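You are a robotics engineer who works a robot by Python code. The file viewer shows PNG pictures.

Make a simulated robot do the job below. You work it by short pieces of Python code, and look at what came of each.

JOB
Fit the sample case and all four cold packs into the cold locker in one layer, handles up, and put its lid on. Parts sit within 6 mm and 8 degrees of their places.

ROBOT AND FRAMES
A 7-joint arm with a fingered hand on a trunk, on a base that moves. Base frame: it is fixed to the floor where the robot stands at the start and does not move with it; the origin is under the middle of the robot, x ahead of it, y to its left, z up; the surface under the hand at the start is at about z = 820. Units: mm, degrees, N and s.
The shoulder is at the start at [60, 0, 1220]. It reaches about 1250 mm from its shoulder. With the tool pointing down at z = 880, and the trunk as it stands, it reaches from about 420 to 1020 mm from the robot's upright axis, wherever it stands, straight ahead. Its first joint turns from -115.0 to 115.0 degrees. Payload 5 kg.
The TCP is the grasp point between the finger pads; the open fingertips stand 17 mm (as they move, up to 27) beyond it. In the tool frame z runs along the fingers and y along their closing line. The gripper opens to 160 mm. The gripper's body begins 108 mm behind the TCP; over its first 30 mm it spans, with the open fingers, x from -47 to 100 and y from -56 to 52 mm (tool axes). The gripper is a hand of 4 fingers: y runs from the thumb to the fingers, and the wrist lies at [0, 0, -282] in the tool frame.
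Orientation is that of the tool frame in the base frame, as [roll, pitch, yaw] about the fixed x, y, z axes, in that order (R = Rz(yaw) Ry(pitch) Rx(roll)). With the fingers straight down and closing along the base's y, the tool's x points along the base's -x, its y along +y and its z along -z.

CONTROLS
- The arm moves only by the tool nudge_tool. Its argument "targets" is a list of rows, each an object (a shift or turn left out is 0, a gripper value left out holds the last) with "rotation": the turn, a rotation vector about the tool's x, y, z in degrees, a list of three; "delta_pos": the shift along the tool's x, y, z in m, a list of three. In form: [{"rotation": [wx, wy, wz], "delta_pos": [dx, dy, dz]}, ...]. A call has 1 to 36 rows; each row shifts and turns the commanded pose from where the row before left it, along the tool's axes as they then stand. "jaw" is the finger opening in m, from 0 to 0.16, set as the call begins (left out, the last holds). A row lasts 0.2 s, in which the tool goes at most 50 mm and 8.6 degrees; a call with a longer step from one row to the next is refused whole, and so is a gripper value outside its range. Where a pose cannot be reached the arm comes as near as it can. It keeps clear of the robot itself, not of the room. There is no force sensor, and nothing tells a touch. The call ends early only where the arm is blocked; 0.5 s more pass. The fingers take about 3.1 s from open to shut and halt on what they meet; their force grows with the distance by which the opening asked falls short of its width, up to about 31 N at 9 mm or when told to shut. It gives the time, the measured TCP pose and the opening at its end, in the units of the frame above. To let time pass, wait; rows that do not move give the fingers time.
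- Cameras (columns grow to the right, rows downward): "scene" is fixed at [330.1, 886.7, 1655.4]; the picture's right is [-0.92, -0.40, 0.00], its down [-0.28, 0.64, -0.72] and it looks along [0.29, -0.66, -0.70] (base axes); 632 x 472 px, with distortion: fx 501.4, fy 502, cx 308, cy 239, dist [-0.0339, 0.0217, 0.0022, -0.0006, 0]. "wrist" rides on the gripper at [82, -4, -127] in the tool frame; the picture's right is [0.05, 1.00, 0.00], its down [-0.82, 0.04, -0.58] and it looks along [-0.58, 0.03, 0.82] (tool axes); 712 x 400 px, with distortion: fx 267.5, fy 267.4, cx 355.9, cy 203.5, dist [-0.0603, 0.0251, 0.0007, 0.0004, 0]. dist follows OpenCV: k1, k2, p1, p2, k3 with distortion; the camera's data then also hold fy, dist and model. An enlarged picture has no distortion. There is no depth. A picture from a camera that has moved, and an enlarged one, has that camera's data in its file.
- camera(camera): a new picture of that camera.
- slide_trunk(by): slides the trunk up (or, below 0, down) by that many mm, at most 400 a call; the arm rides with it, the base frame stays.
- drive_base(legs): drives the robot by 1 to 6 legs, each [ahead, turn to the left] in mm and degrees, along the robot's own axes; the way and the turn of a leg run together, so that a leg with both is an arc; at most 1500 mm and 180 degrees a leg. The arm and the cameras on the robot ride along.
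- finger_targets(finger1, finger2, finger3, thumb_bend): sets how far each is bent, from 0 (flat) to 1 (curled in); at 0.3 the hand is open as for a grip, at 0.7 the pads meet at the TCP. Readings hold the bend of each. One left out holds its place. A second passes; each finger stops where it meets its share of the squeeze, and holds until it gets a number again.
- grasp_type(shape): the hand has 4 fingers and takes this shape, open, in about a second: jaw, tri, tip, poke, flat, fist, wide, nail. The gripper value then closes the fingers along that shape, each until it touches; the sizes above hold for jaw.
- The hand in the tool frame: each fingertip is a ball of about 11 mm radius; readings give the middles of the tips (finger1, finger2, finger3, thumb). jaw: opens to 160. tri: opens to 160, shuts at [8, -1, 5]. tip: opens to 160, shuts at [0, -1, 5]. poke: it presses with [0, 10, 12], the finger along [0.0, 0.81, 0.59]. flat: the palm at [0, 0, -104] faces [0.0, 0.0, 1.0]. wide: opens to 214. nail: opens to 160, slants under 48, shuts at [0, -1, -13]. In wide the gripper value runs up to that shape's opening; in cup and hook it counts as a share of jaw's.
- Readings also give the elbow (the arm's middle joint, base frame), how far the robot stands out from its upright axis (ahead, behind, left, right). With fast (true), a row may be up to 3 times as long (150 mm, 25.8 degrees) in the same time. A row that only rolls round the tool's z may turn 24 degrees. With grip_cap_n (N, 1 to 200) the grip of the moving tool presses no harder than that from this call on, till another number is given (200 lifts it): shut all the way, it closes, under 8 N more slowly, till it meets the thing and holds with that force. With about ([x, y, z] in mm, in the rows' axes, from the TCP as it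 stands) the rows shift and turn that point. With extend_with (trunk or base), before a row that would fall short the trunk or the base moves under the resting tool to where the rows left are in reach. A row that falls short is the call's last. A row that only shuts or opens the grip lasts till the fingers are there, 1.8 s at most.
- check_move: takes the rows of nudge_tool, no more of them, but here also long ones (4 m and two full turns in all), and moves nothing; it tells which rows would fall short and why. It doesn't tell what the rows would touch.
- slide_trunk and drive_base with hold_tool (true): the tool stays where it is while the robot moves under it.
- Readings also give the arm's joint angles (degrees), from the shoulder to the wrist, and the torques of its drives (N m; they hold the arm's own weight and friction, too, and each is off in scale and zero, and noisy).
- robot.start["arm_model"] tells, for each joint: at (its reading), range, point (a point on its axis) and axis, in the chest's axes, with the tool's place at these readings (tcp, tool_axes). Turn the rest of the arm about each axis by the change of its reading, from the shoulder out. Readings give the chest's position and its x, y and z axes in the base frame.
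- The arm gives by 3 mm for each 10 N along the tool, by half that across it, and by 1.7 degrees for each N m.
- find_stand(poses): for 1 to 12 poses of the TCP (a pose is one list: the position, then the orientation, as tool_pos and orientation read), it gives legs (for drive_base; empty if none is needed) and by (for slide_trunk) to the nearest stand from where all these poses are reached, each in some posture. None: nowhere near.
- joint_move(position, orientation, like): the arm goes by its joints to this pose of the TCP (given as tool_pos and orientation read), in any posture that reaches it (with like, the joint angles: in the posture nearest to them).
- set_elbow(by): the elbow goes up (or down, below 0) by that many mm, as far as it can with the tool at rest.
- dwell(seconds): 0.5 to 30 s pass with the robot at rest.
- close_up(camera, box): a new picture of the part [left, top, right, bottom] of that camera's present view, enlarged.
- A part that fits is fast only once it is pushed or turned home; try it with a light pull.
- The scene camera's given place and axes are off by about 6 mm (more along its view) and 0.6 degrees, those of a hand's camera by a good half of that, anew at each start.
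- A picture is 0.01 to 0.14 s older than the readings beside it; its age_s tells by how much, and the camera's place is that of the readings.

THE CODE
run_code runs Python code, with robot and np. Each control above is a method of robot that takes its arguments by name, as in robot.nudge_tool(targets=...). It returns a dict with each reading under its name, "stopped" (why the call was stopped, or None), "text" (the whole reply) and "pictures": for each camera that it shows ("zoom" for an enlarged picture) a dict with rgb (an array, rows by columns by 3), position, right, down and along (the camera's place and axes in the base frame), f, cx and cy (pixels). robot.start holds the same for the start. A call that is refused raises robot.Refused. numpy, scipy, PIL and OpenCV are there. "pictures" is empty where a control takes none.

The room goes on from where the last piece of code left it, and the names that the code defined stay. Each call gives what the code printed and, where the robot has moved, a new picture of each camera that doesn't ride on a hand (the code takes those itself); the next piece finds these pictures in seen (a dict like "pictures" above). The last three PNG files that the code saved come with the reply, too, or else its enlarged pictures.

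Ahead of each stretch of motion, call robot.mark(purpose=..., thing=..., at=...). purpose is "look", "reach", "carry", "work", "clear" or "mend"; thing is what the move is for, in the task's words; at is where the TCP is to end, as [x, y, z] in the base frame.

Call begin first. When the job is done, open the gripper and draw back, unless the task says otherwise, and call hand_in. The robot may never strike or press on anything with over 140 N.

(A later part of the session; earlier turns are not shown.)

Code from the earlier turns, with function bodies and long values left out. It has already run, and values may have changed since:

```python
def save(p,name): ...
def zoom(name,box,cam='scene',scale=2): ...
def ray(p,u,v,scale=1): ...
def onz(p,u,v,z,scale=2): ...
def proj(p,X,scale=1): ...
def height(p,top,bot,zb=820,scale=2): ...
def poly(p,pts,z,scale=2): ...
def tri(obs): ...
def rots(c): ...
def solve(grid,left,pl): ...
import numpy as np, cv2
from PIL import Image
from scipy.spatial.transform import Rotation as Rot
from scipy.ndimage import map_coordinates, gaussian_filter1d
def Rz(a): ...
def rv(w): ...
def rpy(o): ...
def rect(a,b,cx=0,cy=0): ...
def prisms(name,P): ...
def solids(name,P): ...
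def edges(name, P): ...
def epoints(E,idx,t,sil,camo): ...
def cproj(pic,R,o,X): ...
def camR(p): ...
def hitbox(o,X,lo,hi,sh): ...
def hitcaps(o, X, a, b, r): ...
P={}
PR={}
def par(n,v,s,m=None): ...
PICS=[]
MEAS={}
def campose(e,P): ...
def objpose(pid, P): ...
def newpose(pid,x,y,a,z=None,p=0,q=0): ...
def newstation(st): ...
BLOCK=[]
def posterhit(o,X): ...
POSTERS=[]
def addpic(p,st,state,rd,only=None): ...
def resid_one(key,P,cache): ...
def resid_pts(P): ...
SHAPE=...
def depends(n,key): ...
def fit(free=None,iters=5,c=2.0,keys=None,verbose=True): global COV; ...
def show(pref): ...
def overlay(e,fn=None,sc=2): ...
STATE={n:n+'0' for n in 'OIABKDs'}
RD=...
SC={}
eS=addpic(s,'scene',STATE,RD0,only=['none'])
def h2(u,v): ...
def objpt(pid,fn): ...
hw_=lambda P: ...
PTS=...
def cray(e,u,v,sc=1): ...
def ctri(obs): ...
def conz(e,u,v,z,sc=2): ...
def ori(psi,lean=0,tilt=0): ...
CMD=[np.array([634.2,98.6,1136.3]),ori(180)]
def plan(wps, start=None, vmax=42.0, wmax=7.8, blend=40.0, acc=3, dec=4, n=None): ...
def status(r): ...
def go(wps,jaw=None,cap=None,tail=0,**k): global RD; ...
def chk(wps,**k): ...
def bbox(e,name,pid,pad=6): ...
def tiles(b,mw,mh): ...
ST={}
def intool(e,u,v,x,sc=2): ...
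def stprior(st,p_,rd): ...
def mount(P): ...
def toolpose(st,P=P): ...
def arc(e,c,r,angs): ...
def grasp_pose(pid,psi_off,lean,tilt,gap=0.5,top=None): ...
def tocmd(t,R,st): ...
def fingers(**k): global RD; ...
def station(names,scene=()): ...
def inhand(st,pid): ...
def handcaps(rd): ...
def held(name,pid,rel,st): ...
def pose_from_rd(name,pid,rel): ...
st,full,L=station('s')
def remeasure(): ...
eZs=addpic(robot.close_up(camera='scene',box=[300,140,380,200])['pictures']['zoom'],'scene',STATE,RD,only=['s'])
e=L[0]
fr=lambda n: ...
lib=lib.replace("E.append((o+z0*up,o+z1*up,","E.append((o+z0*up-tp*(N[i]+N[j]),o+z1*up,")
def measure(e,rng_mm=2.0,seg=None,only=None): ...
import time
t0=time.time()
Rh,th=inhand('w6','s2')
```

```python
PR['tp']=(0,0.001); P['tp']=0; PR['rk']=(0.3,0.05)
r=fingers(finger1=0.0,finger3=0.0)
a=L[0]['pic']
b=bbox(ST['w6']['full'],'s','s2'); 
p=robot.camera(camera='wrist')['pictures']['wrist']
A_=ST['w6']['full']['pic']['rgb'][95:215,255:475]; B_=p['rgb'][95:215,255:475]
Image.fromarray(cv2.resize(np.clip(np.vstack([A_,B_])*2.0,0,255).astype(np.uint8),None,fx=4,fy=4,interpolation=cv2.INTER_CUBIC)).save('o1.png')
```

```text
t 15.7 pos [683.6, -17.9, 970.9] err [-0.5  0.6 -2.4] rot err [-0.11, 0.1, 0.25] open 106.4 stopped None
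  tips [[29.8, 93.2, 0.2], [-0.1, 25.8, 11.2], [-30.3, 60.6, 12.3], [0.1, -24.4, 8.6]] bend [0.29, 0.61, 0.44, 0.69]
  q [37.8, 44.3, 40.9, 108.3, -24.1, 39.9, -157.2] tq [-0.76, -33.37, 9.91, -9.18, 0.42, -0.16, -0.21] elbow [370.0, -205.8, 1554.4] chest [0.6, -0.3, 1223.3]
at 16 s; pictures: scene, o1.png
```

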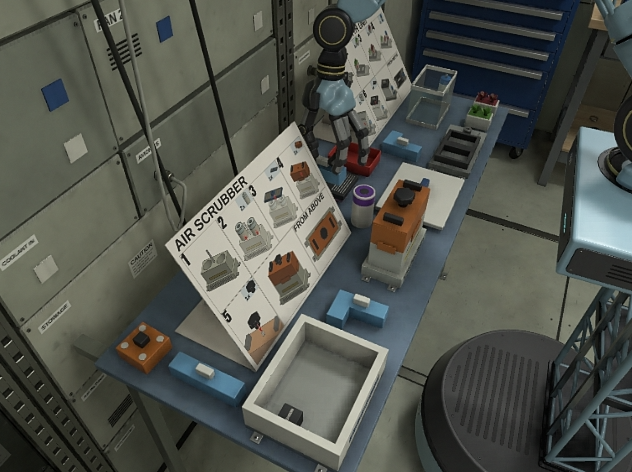

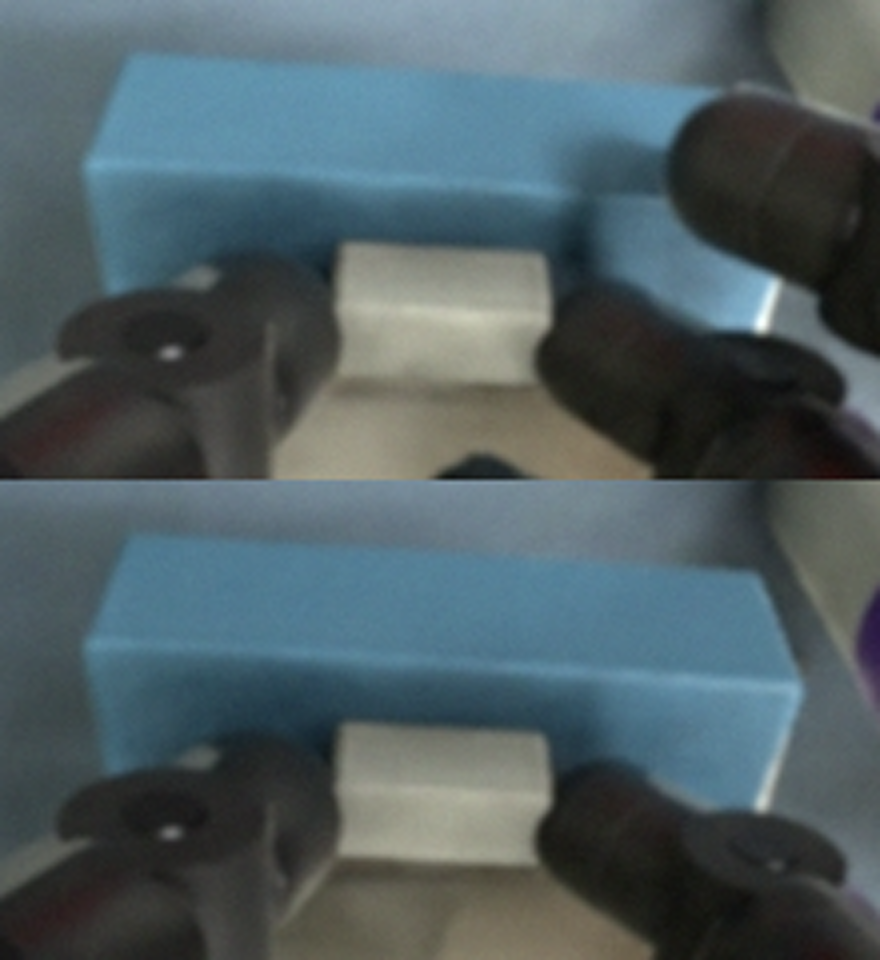

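```python
def handpts(tips):
    rd=dict(orientation=[0,0,0],tool_pos=[0,0,0],fingertips=tips); pts=[]
    for j,(a,b,r) in enumerate(handcaps(rd)[:-1]):
        r=[14,12.5,11][j%3] if j<9 else [17,14.5,13][j%3]
        for s_ in np.linspace(0,1,7): pts.append([*(a+(b-a)*s_),r])
    for x in (-35,0,35):
        for y in (-42,0,42):
            for z in (-119,-150): pts.append([x,y,z,16])
    for z in (-135,-160): pts.append([-50,0,z,14])
    pts+=[[88,-4,-140,22],[65,-4,-145,10]]+[[0,0,z,38] for z in (-190,-220,-250)]+[[0,0,-282,55]]
    return np.array(pts,float)
def dbox(X,c,half,a=0):
    q=np.abs((X-c)@Rz(a))-half; return np.linalg.norm(np.maximum(q,0),axis=1)+np.minimum(q.max(1),0)
def dquad(X,Q):
    e1=Q[1]-Q[0]; e2=Q[3]-Q[0]; c=Q.mean(0); l1,l2=np.linalg.norm(e1),np.linalg.norm(e2); e1=e1/l1; e2=e2/l2; n=np.cross(e1,e2)
    q=np.abs((X-c)@np.stack([e1,e2,n],1))-[l1/2,l2/2,2]; return np.linalg.norm(np.maximum(q,0),axis=1)+np.minimum(q.max(1),0)
OBS={'scrubber':([462,78,892],[38,82,73],-3.7),'scrubbase':([461,78,835],[47,95,15],-3.7),'knob':([462,78,985],[28,28,22],0),'h1':([466,140,972],[22,8,10],-3.7),'h2':([458,16,972],[22,8,10],-3.7),
 'can':([566,6,868],[26,26,48],0),'tray':([672,-215,838],[72,48,19],-3.7),'growth':([400,-400,848],[62,130,30],-3.7),'glass':([520,-560,880],[55,100,65],-3.7)}
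def clear(poses,tips,carry=None,skip=()):
    Hp=handpts(tips)
    if carry:
        name,(Rh,th)=carry; ex=[]
        for lo,hi in solids(name,P):
            for i in np.linspace(0,1,7):
                for j in np.linspace(0,1,7):
                    for k in (0,1): ex.append([*(Rh@(lo+(hi-lo)*[i,j,k])+th),0])
        Hp=np.vstack([Hp,ex]); skip=tuple(skip)+(name,)
    out={}; pp=[]
    for (p,R),(p2,R2) in zip(poses,poses[1:]+poses[-1:]): pp+=[(p,R),((p+p2)/2,Rot.from_matrix([R,R2]).mean().as_matrix())]
    for i,(p,R) in enumerate(pp):
        X=Hp[:,:3]@R.T+p; ds={'poster1':dquad(X,POSTERS[0]),'poster2':dquad(X,POSTERS[1])}
        for n,(c,h,a) in OBS.items(): ds[n]=dbox(X,np.array(c),np.array(h),a)
        for n,pid in STATE.items():
            if n in skip: continue
            Ro,to=objpose(pid,P); ds[n]=np.min([dbox((X-to)@Ro,(lo+hi)/2,(hi-lo)/2) for lo,hi in solids(n,P)],0)
        for n,d in ds.items():
            d=d-Hp[:,3]; j=d.argmin()
            if d[j]<out.get(n,(40,))[0]: out[n]=(round(d[j],1),i//2,Hp[j,:3].round(0).tolist())
    print('clearance',out)
def slot(name,gu,gv,dz=0):
    a,b=P['Ka']/2,P['Kb']/2; c=P['cell']; w=(c-P['gap'])/2; L3=w+c; L4=w+1.5*c
    u,v,ang={'s':(a-L3-gu,-b+w+gv,0),'I':(a-w-gu,b-L4-gv,90),'A':(-a+L3+gu,-b+w+c+gv,180),'B':(-a+w+gu,b-L3-gv,90),'O':(gu,c/2+gv,0)}[name]
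    Rk,tk=objpose('K0',P); return Rk@Rz(ang), tk+Rk@np.array([u,v,P['Kf']+dz])
def toolfor(objp,rel):
    Ro,to=objp; R=Ro@rel[0].T; return to-R@rel[1],R
REL=(Rh,th)
OPENT=[[30,125,-15],[0,25.8,11],[-30,125,-15],[0,-24.4,8.6]]
print(toolpose('w6')[1]-CMD[0])
hov=toolfor(slot('s',4,4,72),REL); fin=toolfor(slot('s',0.5,0.5,0),REL); print(hov[0],fin[0])
OFF=np.array([0,0,3.0])
R0=CMD[1]
wps=[(np.array([668,-32,1062.]),R0),(np.array([598,0,1075.]),R0),(np.array([580,215,1072.]),hov[1]),(hov[0]+[4,-12,55],hov[1]),(hov[0]+OFF,hov[1])]
rows,poses=plan(wps,vmax=40,blend=50); print(len(rows)); clear([(p-OFF,R) for p,R in poses],OPENT,('s',REL)); clear([fin],OPENT,None,skip='s'); chk(wps,vmax=40,blend=50)
```

```text
[-0.5  0.3 -2.8]
[500.1 407.5 965.2] [503.4 403.8 893.2]
20
clearance {'can': (np.float64(31.5), 0, [28.0, 56.0, 53.0]), 'poster1': (np.float64(23.2), 5, [-6.0, -51.0, 62.0]), 'K': (np.float64(13.4), 19, [22.0, -51.0, 55.0])}
clearance {'K': (np.float64(2.2), 0, [0.0, -30.0, -5.0])}
20 every row is in reach
fingertips at the last pose, as now bent (base frame): [[406.0, 385.0, 956.0], [475.0, 412.0, 953.0], [443.0, 444.0, 958.0], [525.0, 408.0, 955.0]]
at 16 s; pictures: scene
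```

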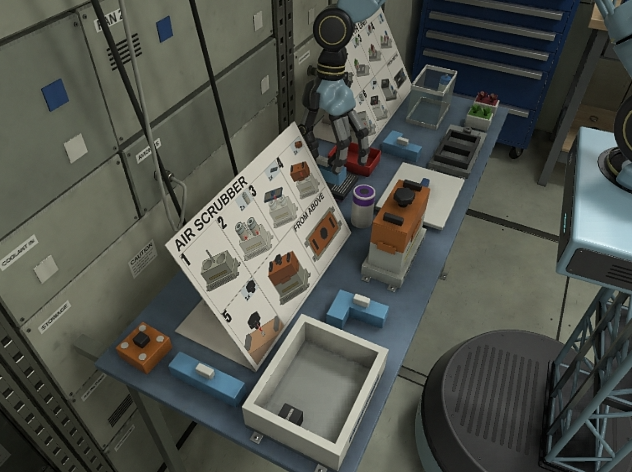

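```python
robot.mark(purpose='carry',thing='short cold pack',at=fin[0].round(0).tolist())
r=go(wps,vmax=40,blend=50)
CNT=[10]
def inslot(name,pid):
    Ro,to=objpose(pid,P); R0,t0=slot(name,0,0,0); Rk,tk=objpose('K0',P)
    w=np.degrees(Rot.from_matrix(Rk.T@Ro@R0.T@Rk).as_rotvec())
    if name in 'sI' and abs(w[2])>90: Ro=Ro@Rz(180); w=np.degrees(Rot.from_matrix(Rk.T@Ro@R0.T@Rk).as_rotvec())
    d=Rk.T@(to-t0); sg={'s':(-1,1),'I':(-1,-1),'A':(1,1),'B':(1,-1),'O':(1,1)}[name]
    print('%s: gap u %.2f v %.2f  above floor %.2f  rot(u,v,z) %s'%(name,d[0]*sg[0],d[1]*sg[1],d[2],w.round(2).tolist()))
def look(name,others='K',rgs=(2.5,1.2,0.9),glob=False,scene=True):
    global REL
    CNT[0]+=1; pid='%s%d'%(name,CNT[0]); pose_from_rd(name,pid,REL)
    st,full,L=station(name+others,scene=name if scene else ''); held(name,pid,REL,st)
    for e in L:
        if e['st']=='scene': e['only']=[name]+list(others)
    fr=lambda n:n.startswith(pid+'.') or n.startswith(st+'_')
    for i,rg in enumerate(rgs):
        for e in L: measure(e,rg,seg=7)
        fit(free=None if glob and i>0 else fr,verbose=i==len(rgs)-1)
    REL=inhand(st,pid); Rh,th=REL
    show([pid+'.',st+'_']); inslot(name,pid); Rt,tt=toolpose(st)
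    print('true-cmd',tt-CMD[0],np.degrees(Rot.from_matrix(Rt@CMD[1].T).as_rotvec()).round(2).tolist(),'| top in tool',th+Rh@[0,0,P['H']],'tips',[Rh.T@(np.array(RD['fingertips'][k])-th)-[0,0,P['H']] for k in (1,3)])
    return st,full,L,pid
st,full,L,pid=look('s',others='KA',glob=True)
show(['K0.','A0.','wc','sc']+SHAPE+['zt'])
overlay(full,'o1.png');overlay(L[0],'o2.png');overlay(L[-1],'o3.png');print(len(L))
```

```text
rows 20
t 20.2 pos [501.0, 406.1, 965.1] err [ 0.9 -1.4 -3.1] rot err [-0.1, 0.07, 0.06] open 113.1 stopped None
  tips [[29.8, 99.6, -2.2], [-0.1, 25.8, 11.2], [-29.8, 75.6, 8.3], [0.1, -24.4, 8.6]] bend [0.23, 0.61, 0.38, 0.69]
  q [-9.5, 37.0, 35.3, 120.2, -31.1, 21.9, -110.4] tq [-1.44, -30.27, 7.39, -8.8, 0.11, -0.72, -0.16] elbow [380.8, 80.4, 1595.7] chest [-0.4, -0.6, 1223.6]
[]
fit n=1416 med|r|=0.31 out=0.01
s11.x=499.33(0.59)  s11.y=409.76(0.59)  s11.a=-3.94(0.09)  s11.z=905.88(1.99)  s11.p=0.36(0.12)  s11.q=-0.90(0.09)  w7_0=0.04(0.47)  w7_1=-0.39(0.46)  w7_2=0.21(0.27)  w7_3=-0.08(0.05)  w7_4=0.00(0.05)  w7_5=0.12(0.04)
s: gap u 2.57 v 4.88  above floor 70.84  rot(u,v,z) [0.42, -0.87, -0.32]
true-cmd [ 0.8 -0.6 -3.5] [-0.07, 0.02, 0.12] | top in tool [ 3.2  2.5 25.2] tips [array([-23.2,   0.1,  14.5]), array([27. , -0.5, 16.7])]
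cell=35.96(0.06)  gap=1.12(0.11)  H=33.49(0.12)  hl=31.75(0.12)  hw=14.08(0.15)  hh=17.18(0.11)  rr=1.77(0.16)  rh=2.25(0.21)  kw=22.04(0.16)  Ka=145.57(0.20)  Kb=181.71(0.23)  Kt=13.82(0.03)  Kf=14.19(0.18)  Kh=73.34(0.18)  sw=34.54(0.15)  sx=18.04(0.06)  sy=72.27(0.12)  sh=33.88(0.20)  rs=1.13(0.25)  Da=173.09(0.28)  Db=209.83(0.57)  Dp=7.55(0.40)  Dh=17.80(0.30)  rd=1.98(0.45)  dw=16.00(2.00)  dl=60.00(10.00)  dh=22.00(5.00)  zt=820.85(1.99)  sc0=-1.39(1.18)  wc0=-2.62(0.46)  sc1=4.66(1.70)  wc1=1.62(1.36)  sc2=0.59(1.80)  wc2=3.54(1.54)  sc3=-0.43(0.02)  wc3=0.24(0.05)  sc4=0.21(0.06)  wc4=-0.05(0.06)  sc5=0.10(0.06)  wc5=-0.45(0.07)  A0.x=479.21(0.51)  A0.y=271.87(0.55)  A0.a=-1.35(0.11)  K0.x=486.85(0.66)  K0.y=479.24(0.64)  K0.a=-3.61(0.08)  rk=0.26(0.05)  tp=-0.00(0.00)
4
at 20 s; pictures: scene, o1.png, o2.png, o3.png
```

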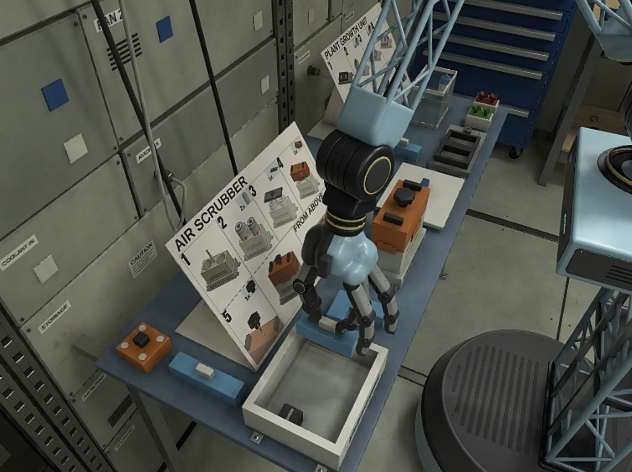

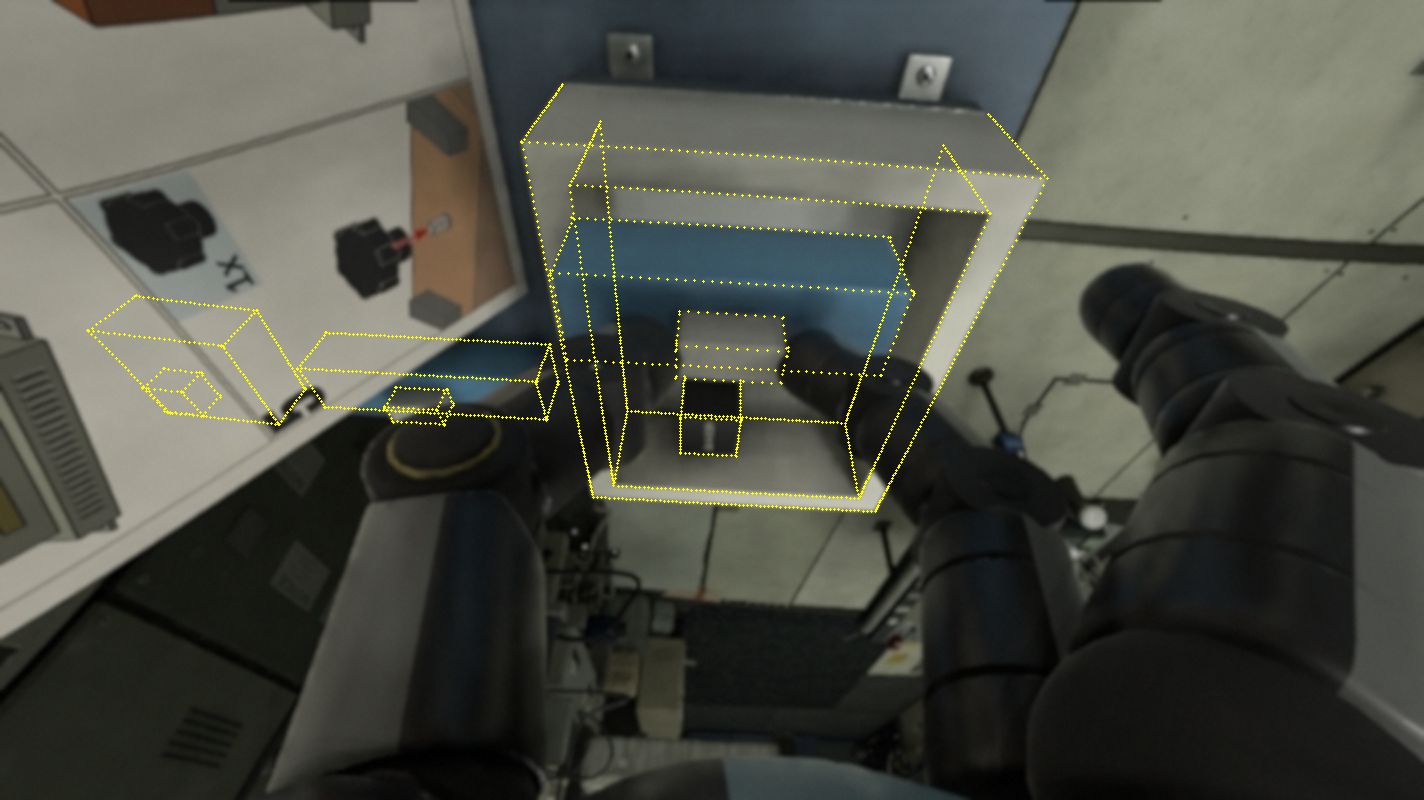

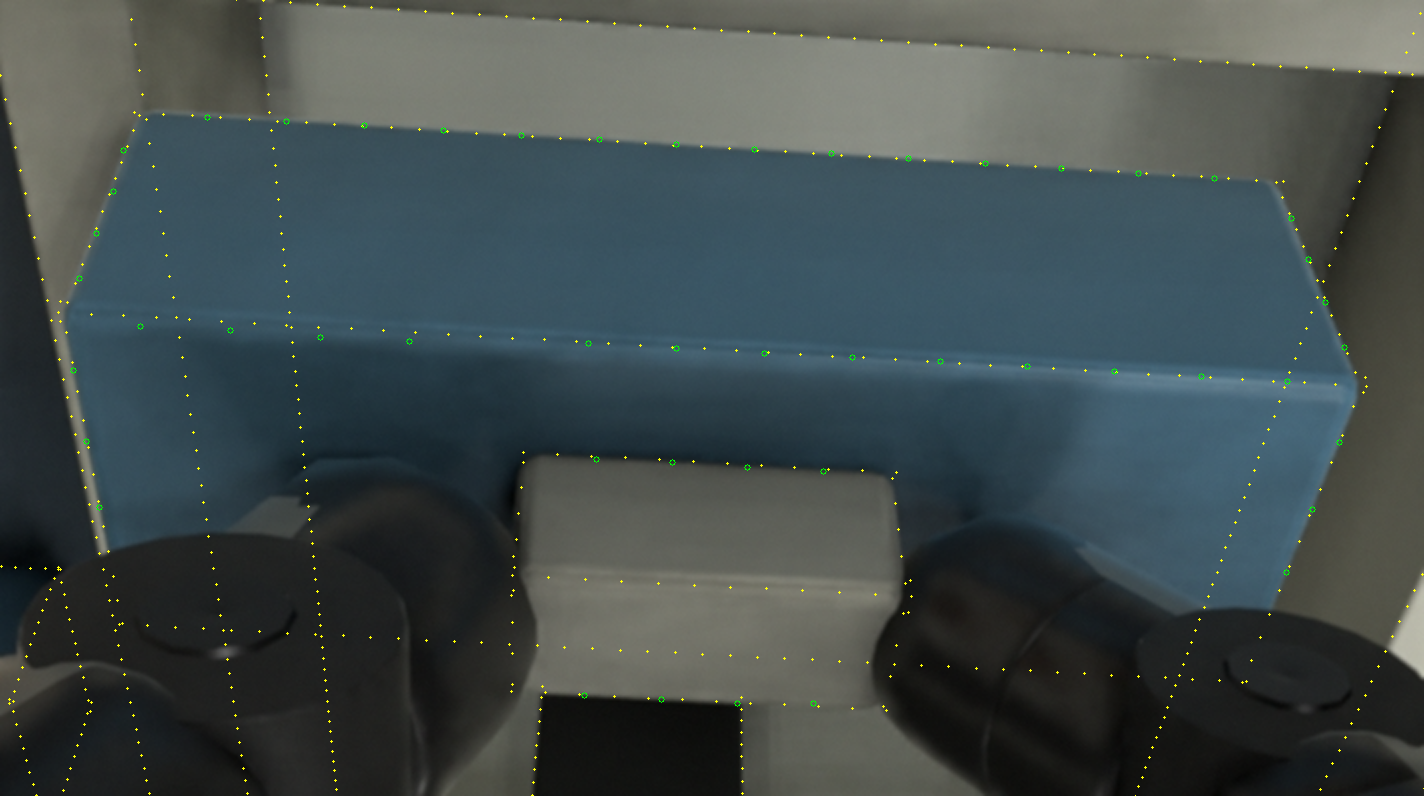

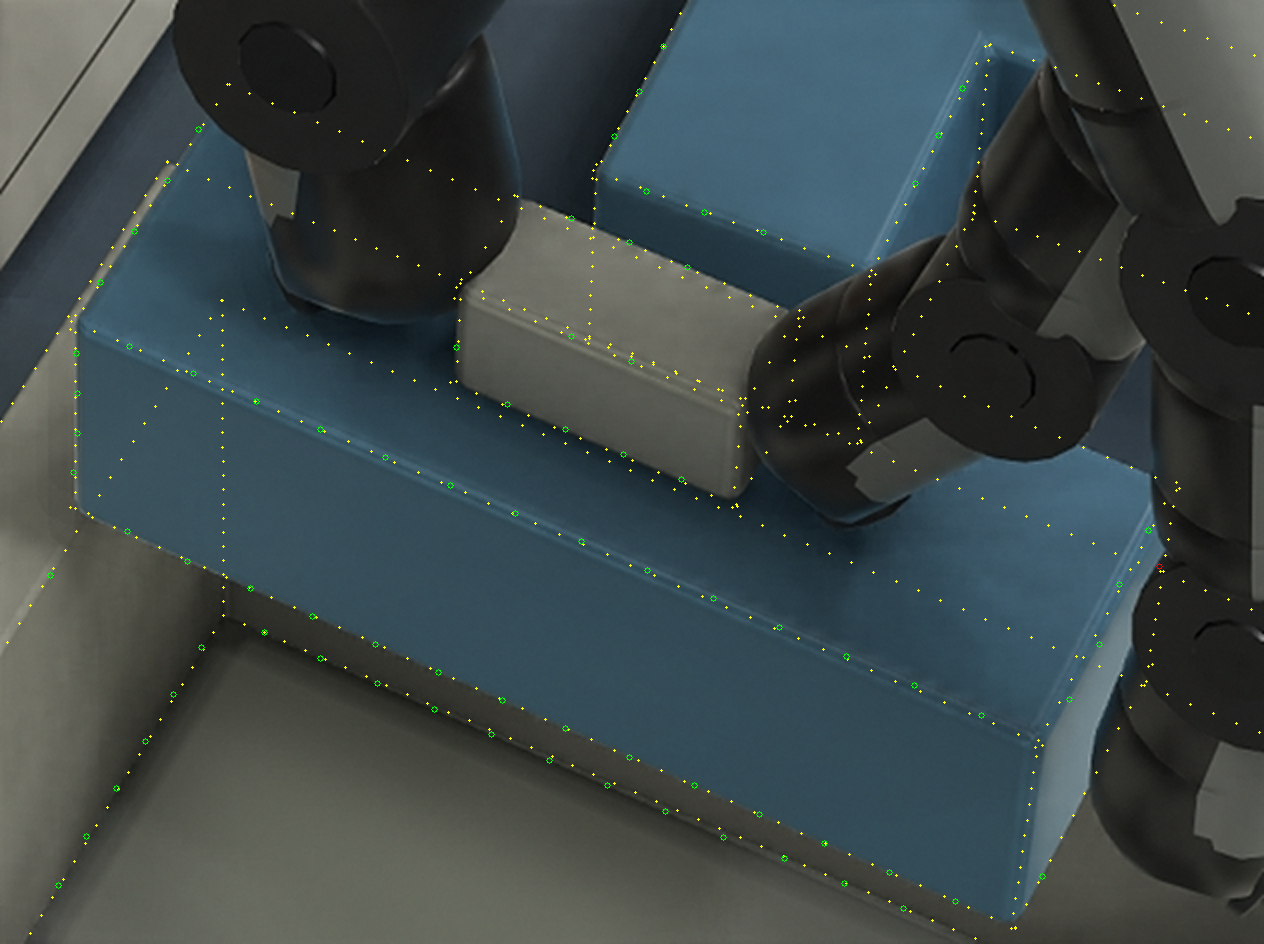

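```python
r=fingers(finger1=0.0,finger3=0.0)
st,full,L,pid=look('s',others='K')
overlay(full,'o1.png');None
```

```text
t 21.2 pos [501.0, 406.6, 965.1] err [ 0.9 -0.9 -3.1] rot err [-0.11, -0.03, 0.04] open 130.8 stopped None
  tips [[29.8, 117.4, -10.1], [-0.1, 25.8, 11.2], [-30.0, 112.5, -7.1], [0.1, -24.4, 8.6]] bend [0.09, 0.61, 0.12, 0.69]
  q [-9.6, 37.0, 35.3, 120.2, -31.2, 21.9, -110.4] tq [-0.71, -29.88, 7.41, -8.78, 0.14, -0.64, -0.19] elbow [380.8, 80.4, 1595.7] chest [-0.3, -0.5, 1223.6]
fit n=273 med|r|=0.50 out=0.01
s12.x=499.31(0.05)  s12.y=409.92(0.04)  s12.a=-3.98(0.05)  s12.z=906.26(0.05)  s12.p=0.35(0.12)  s12.q=-0.90(0.09)  w8_0=-0.04(0.13)  w8_1=-0.62(0.05)  w8_2=0.59(0.07)  w8_3=-0.08(0.02)  w8_4=-0.03(0.03)  w8_5=0.10(0.02)
s: gap u 2.60 v 5.04  above floor 71.22  rot(u,v,z) [0.41, -0.87, -0.36]
true-cmd [ 0.8 -0.4 -3.2] [-0.07, -0.03, 0.09] | top in tool [ 3.2  2.5 25.2] tips [array([-23.2,   0.1,  14.5]), array([27. , -0.5, 16.8])]
at 21 s; pictures: scene, o1.png
```

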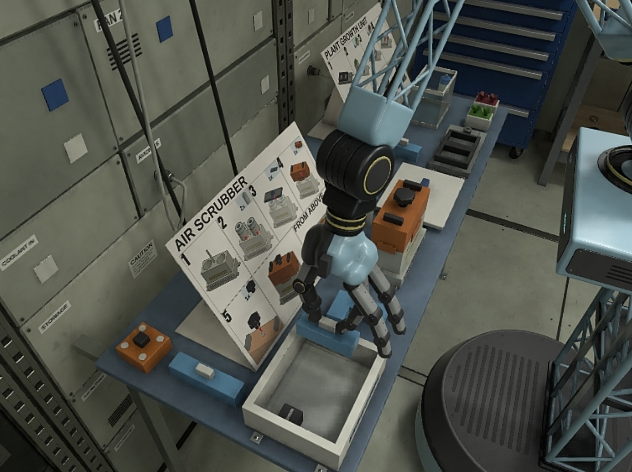

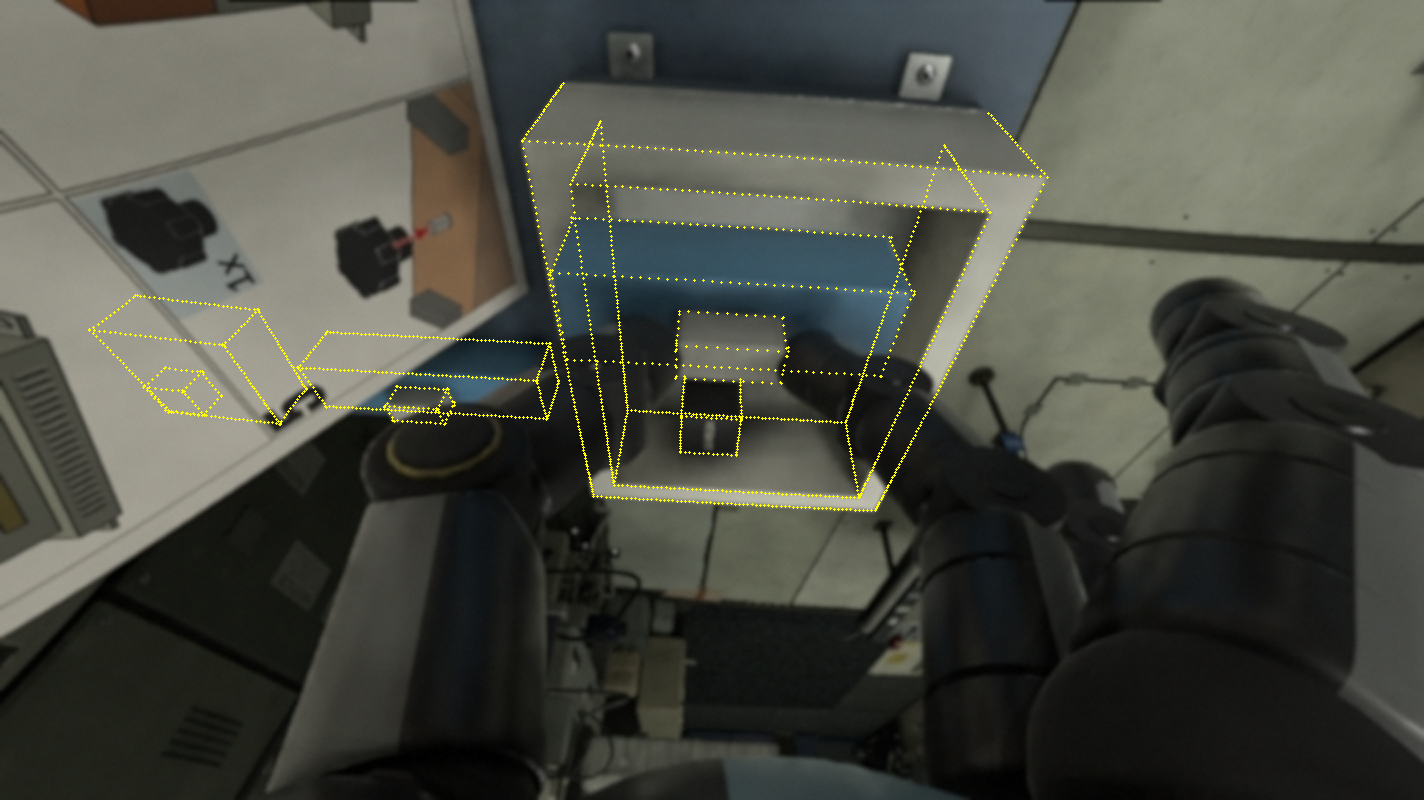

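```python
r=fingers(finger1=0.0,finger3=0.0)
fin=toolfor(slot('s',0.5,0.5,0),REL); clear([fin],RD['fingertips'],None,skip='s')
X=handpts(RD['fingertips']); Ro,to=objpose('K0',P); Y=(X[:,:3]@fin[1].T+fin[0]-to)@Ro
d=np.min([dbox(Y,(lo+hi)/2,(hi-lo)/2) for lo,hi in solids('K',P)],0)-X[:,3]; print([round(d[i*21:(i+1)*21].min(),1) for i in range(4)])
```

```text
t 22.1 pos [501.0, 406.6, 965.1] err [ 0.9 -0.9 -3.1] rot err [-0.11, -0.03, 0.04] open 139.7 stopped None
  tips [[29.8, 126.6, -15.6], [-0.1, 25.8, 11.2], [-29.2, 125.4, -16.1], [0.1, -24.4, 8.6]] bend [0.0, 0.61, 0.0, 0.69]
  q [-9.6, 37.0, 35.3, 120.2, -31.2, 21.9, -110.4] tq [-0.68, -29.95, 7.48, -8.71, 0.11, -0.63, -0.19] elbow [380.8, 80.4, 1595.7] chest [-0.3, -0.5, 1223.6]
clearance {'K': (np.float64(2.2), 0, [0.0, -30.0, -5.0])}
[np.float64(9.3), np.float64(4.3), np.float64(17.1), np.float64(2.2)]
at 22 s; pictures: scene
```

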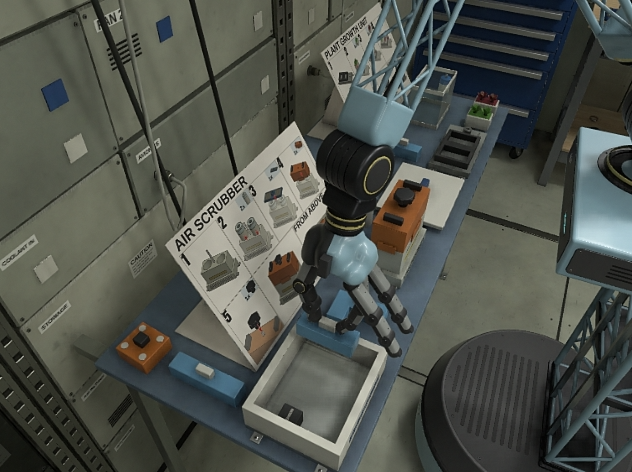

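```python
def tslot(name,gu,gv,dz,st): return tocmd(*toolfor(slot(name,gu,gv,dz),REL),st)
r=go([tslot('s',2.8,3.5,45,st),tslot('s',1.0,1.0,12,st),tslot('s',0.8,0.8,3,st)],vmax=14,blend=10,acc=2,dec=4)
st,full,L,pid=look('s',others='K')
overlay(full,'o1.png');overlay(L[0],'o2.png');overlay(L[-1],'o3.png');print(len(L))
```

```text
rows 8
t 24.1 pos [501.6, 404.2, 894.1] err [-1.   0.6 -5.9] rot err [-0.1, -0.02, 0.17] open 140.3 stopped None
  tips [[30.3, 125.9, -17.2], [-0.1, 25.8, 11.2], [-29.8, 126.5, -16.3], [0.1, -24.4, 8.6]] bend [0.0, 0.61, 0.0, 0.69]
  q [-13.9, 43.3, 29.1, 119.3, -35.5, 16.6, -108.2] tq [-0.97, -33.32, 7.03, -6.91, 0.09, -0.68, -0.13] elbow [414.7, 109.0, 1557.2] chest [-0.2, -0.4, 1223.6]
[]
fit n=261 med|r|=0.76 out=0.02
s13.x=500.18(0.10)  s13.y=405.63(0.08)  s13.a=-3.44(0.18)  s13.z=836.74(0.08)  s13.p=-0.05(0.14)  s13.q=-0.13(0.32)  w9_0=-0.87(0.11)  w9_1=0.27(0.03)  w9_2=-0.27(0.06)  w9_3=-0.20(0.01)  w9_4=-0.02(0.03)  w9_5=0.01(0.02)
s: gap u 1.46 v 0.81  above floor 1.70  rot(u,v,z) [-0.04, -0.14, 0.17]
true-cmd [ 0.  -0.5 -4.3] [-0.18, 0.01, 0.15] | top in tool [ 3.   2.5 25.4] tips [array([-23.2,  -0. ,  14.7]), array([27.1, -0.7, 16.8])]
6
at 24 s; pictures: scene, o1.png, o2.png, o3.png
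```

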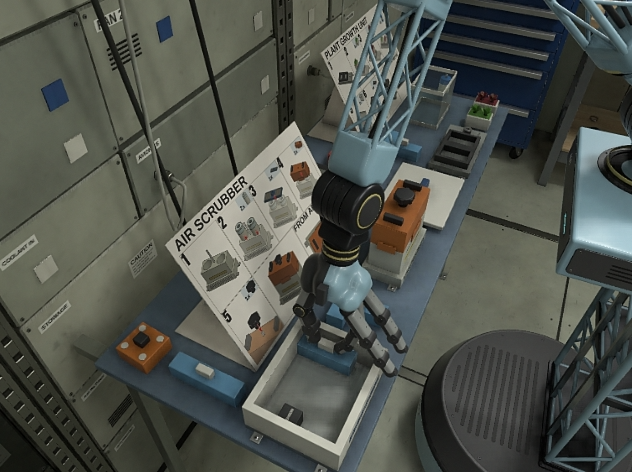

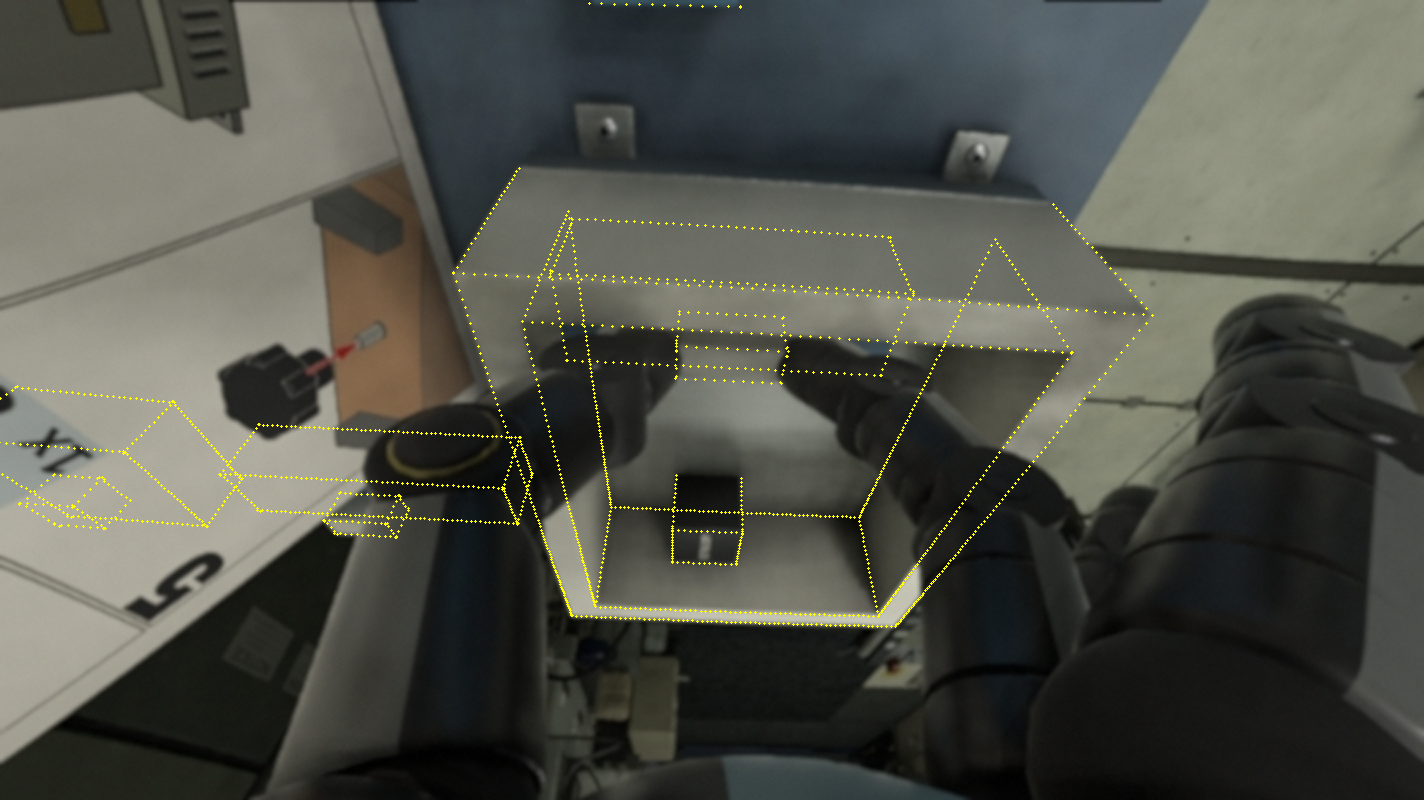

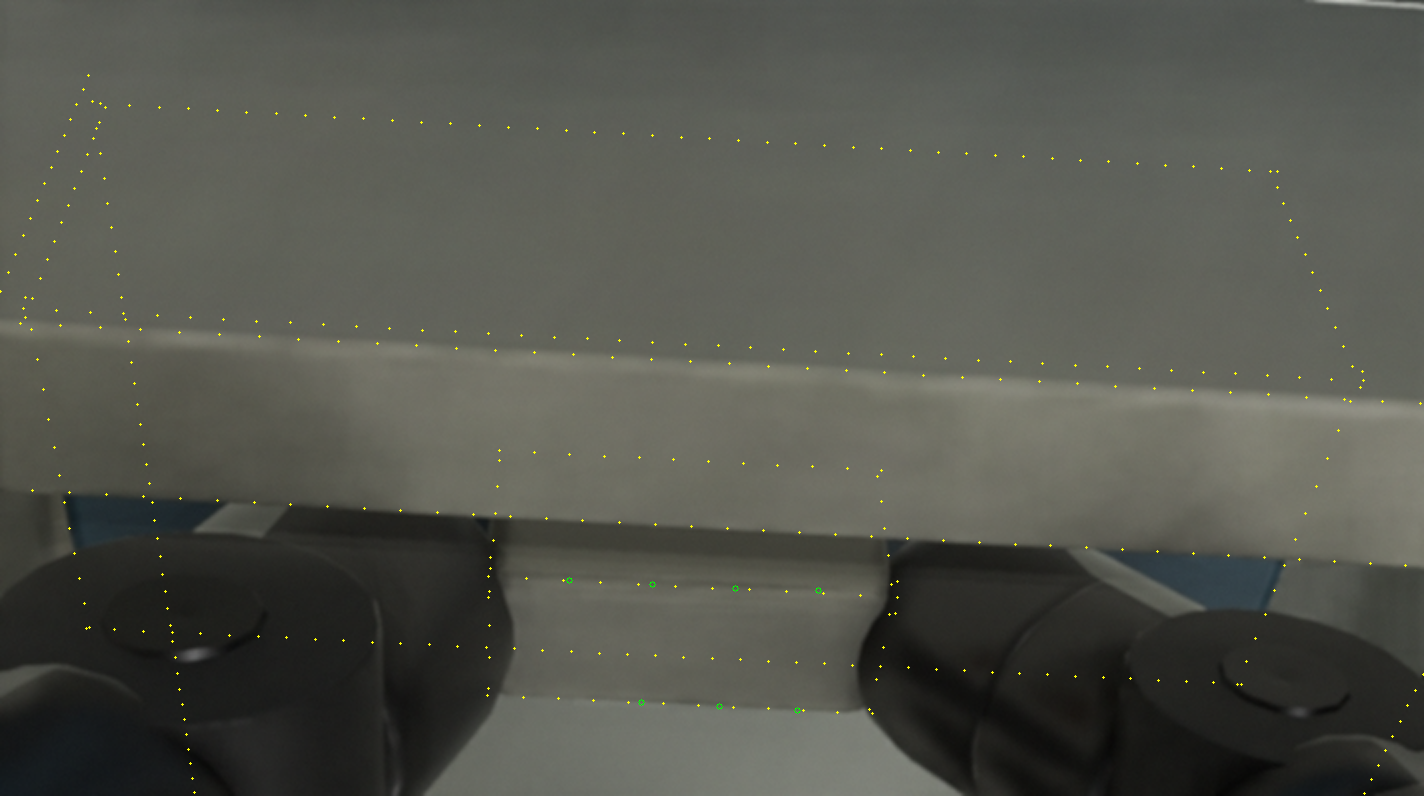

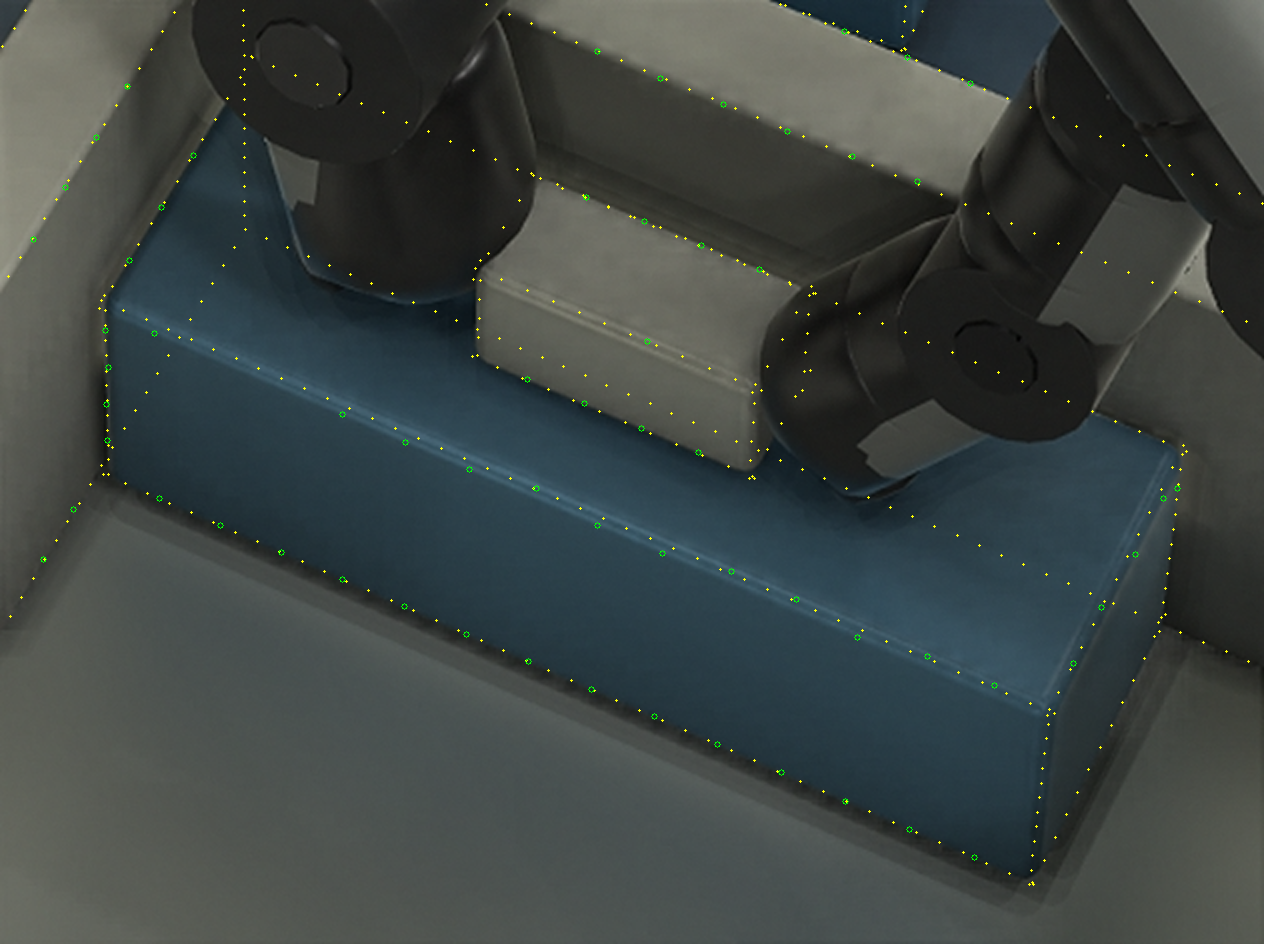

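```python
r=go([tslot('s',0.3,0.3,-0.4,st)],n=2)
robot.mark(purpose='clear',thing='short cold pack',at=[500,405,990])
r=fingers(finger2=0.57,thumb_bend=0.62)
def rest(name,pid0,pid):
    newpose(pid,P[pid0+'.x'],P[pid0+'.y'],P[pid0+'.a']); STATE[name]=pid
def scenelook(names,rgs=(2,1.0),extra='K'):
    L=[]
    for n in names:
        b=bbox(eS,n,STATE[n],pad=3)
        for t in tiles(b,105,79): L.append(addpic(robot.close_up(camera='scene',box=t)['pictures']['zoom'],'scene',STATE,RD,only=[n]+list(extra)))
    for rg in rgs:
        for e in L: measure(e,rg,seg=7)
        fit(free=lambda q:any(q.startswith(STATE[n]+'.') for n in names),verbose=False)
    for n in names:
        show([STATE[n]+'.'])
        if STATE[n].endswith('in'): inslot(n,STATE[n])
    return L
rest('s',pid,'sin'); L=scenelook('s'); overlay(L[0],'o1.png');None
```

```text
rows 2
t 24.7 pos [504.2, 402.5, 893.8] err [ 0.3 -0.4 -4.1] rot err [-0.14, -0.16, 0.45] open 140.2 stopped None
  tips [[30.3, 125.9, -17.2], [-0.1, 25.8, 11.2], [-29.8, 126.5, -16.3], [0.1, -24.4, 8.6]] bend [0.0, 0.61, 0.0, 0.69]
  q [-13.9, 43.5, 28.9, 119.1, -35.6, 16.5, -108.3] tq [-0.56, -31.99, 7.22, -7.16, 0.2, -0.48, -0.2] elbow [417.5, 109.9, 1556.5] chest [-0.3, -0.6, 1223.6]
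[]
t 25.8 pos [504.1, 402.4, 893.8] err [ 0.2 -0.5 -4.1] rot err [-0.14, -0.16, 0.35] open 146.3 stopped None
  tips [[30.3, 125.9, -17.2], [1.5, 38.0, 7.3], [-29.8, 126.5, -16.3], [-0.3, -30.4, 5.4]] bend [0.0, 0.56, 0.0, 0.62]
  q [-13.9, 43.5, 28.9, 119.1, -35.6, 16.5, -108.3] tq [-0.72, -32.25, 7.0, -6.9, 0.15, -0.51, -0.19] elbow [417.5, 109.9, 1556.5] chest [-0.4, -0.5, 1223.6]
sin.x=501.24(0.05)  sin.y=405.30(0.07)  sin.a=-3.88(0.21)
s: gap u 0.38 v 0.55  above floor 0.00  rot(u,v,z) [0.0, 0.0, -0.27]
at 26 s; pictures: scene, o1.png
```

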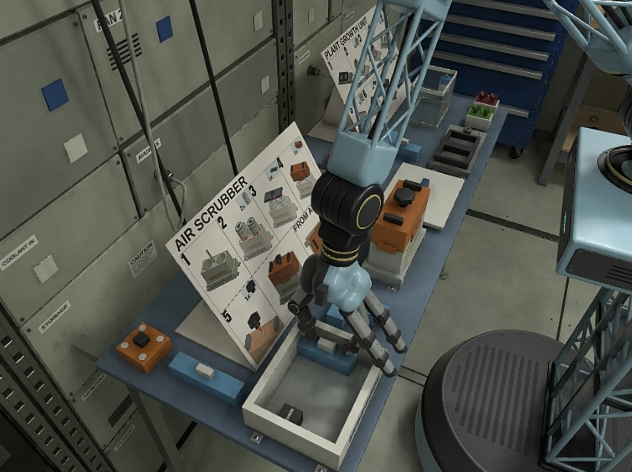

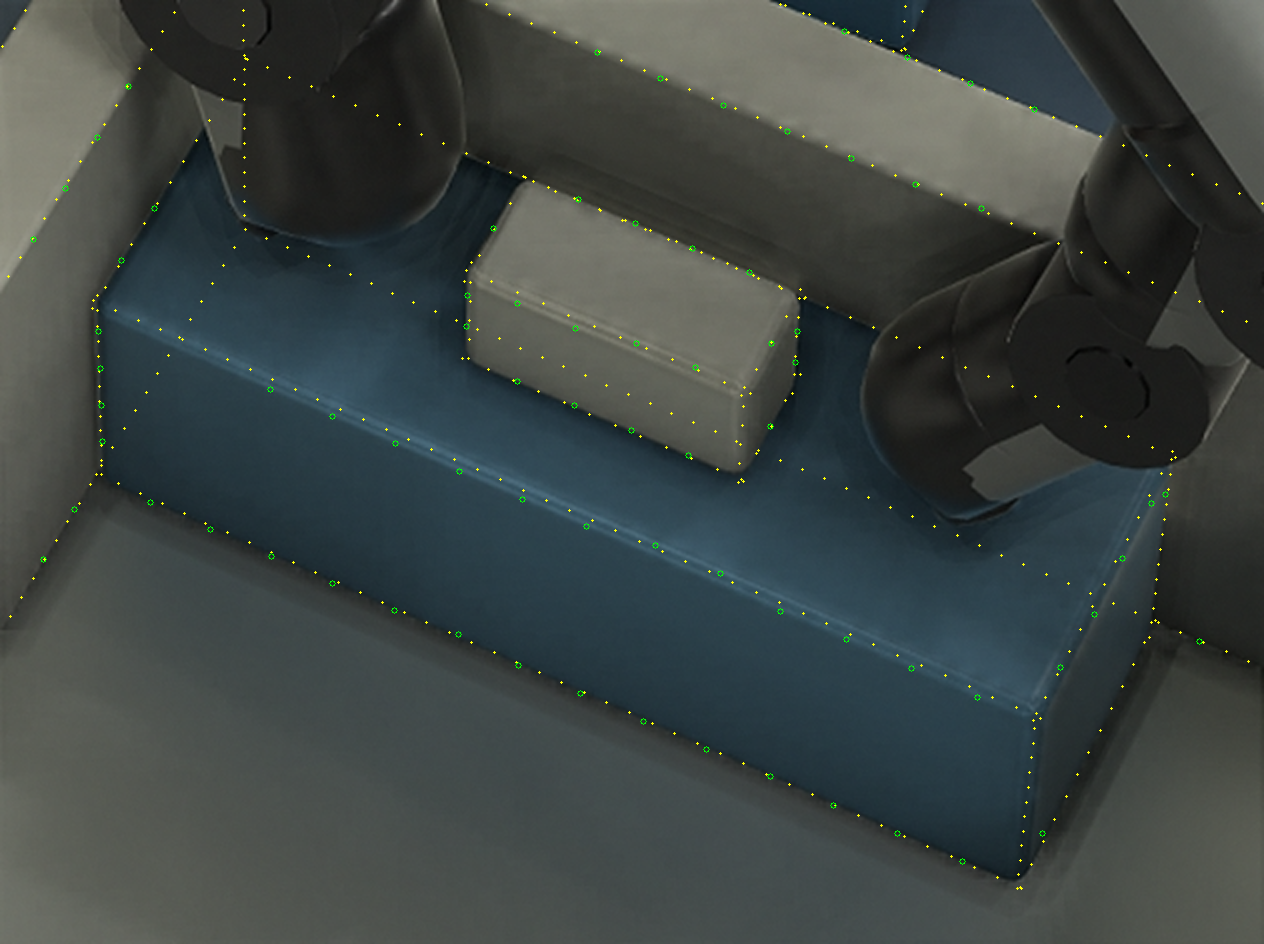

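```python
OFF=np.array([-0.3,0.5,3.8])
T42=[[30,125,-15],[0,32,6],[-30,125,-15],[0,-34,4]]
G,RG=grasp_pose('A0',270,0,2.5,gap=1.0); print(G)
p0,R0=CMD
wps=[(p0+[-2.5,1,14],R0),(p0+[-4,0,62],R0),(G+[6,45,92]+OFF,RG),(G+[0,0,70]+OFF,RG),(G+[0,0,30]+OFF,RG)]
kw=dict(vmax=30,blend=22,acc=4,dec=3)
rows,poses=plan(wps,**kw); print(len(rows)); clear([(p-OFF,R) for p,R in poses[2:]],T42); clear([(G,RG)],T42)
robot.mark(purpose='reach',thing='near L-shaped cold pack',at=G.round(0).tolist())
r=go(wps,jaw=0.042,cap=20,**kw)
def prelook(name,others='',glob=True):
    st,full,L=station(name+others)
    for i,rg in enumerate((2.5,1.2)):
        for e in L: measure(e,rg,seg=8)
        fit(free=None if glob and i>0 else (lambda n:n.startswith(st+'_') or n.startswith(STATE[name]+'.')),verbose=i>0)
    show([STATE[name]+'.',st+'_','wc','zt']); Rt,tt=toolpose(st); print('true',tt,'true-cmd',tt-CMD[0],np.degrees(Rot.from_matrix(Rt@CMD[1].T).as_rotvec()).round(2).tolist())
    return st,full,L
st,full,L=prelook('A','Ks'); overlay(full,'o1.png');overlay(L[0],'o2.png');None
```

```text
[479.4 271.9 873.8]
12
clearance {'K': (np.float64(21.4), 0, [0.0, -34.0, 4.0]), 's': (np.float64(29.7), 0, [0.0, 32.0, 6.0]), 'A': (np.float64(19.3), 9, [0.0, -34.0, 4.0])}
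clearance {'scrubber': (np.float64(32.6), 0, [88.0, -4.0, -140.0]), 'h1': (np.float64(26.5), 0, [88.0, -4.0, -140.0]), 'A': (np.float64(1.0), 0, [0.0, -34.0, 4.0])}
rows 12
t 28.7 pos [478.9, 273.0, 903.3] err [-0.2  0.6 -4.3] rot err [0.0, 0.1, 0.05] open 40.9 stopped None
  tips [[30.7, 125.1, -15.2], [-0.9, 30.9, 6.1], [-30.3, 124.6, -14.5], [0.6, -34.0, 4.6]] bend [0.01, 0.59, 0.01, 0.6]
  q [-8.7, 38.6, 27.7, 126.4, -38.0, 25.6, -111.9] tq [-1.09, -29.73, 5.39, -5.57, 0.07, -0.17, -0.16] elbow [395.3, 73.2, 1587.3] chest [-0.2, -0.5, 1224.1]
[]
fit n=2249 med|r|=0.37 out=0.01
zt=820.11(1.56)  wc0=-2.55(0.37)  wc1=1.61(1.05)  wc2=4.08(1.21)  wc3=0.27(0.03)  wc4=-0.04(0.05)  wc5=-0.45(0.05)  A0.x=479.33(0.39)  A0.y=272.46(0.41)  A0.a=-1.39(0.08)  w10_0=-1.19(0.26)  w10_1=0.43(0.36)  w10_2=-0.11(0.21)  w10_3=0.05(0.04)  w10_4=0.05(0.04)  w10_5=0.06(0.03)
true [478.3 272.8 903.7] true-cmd [-0.8  0.4 -3.9] [0.08, 0.09, 0.07]
at 29 s; pictures: scene, o1.png, o2.png
```

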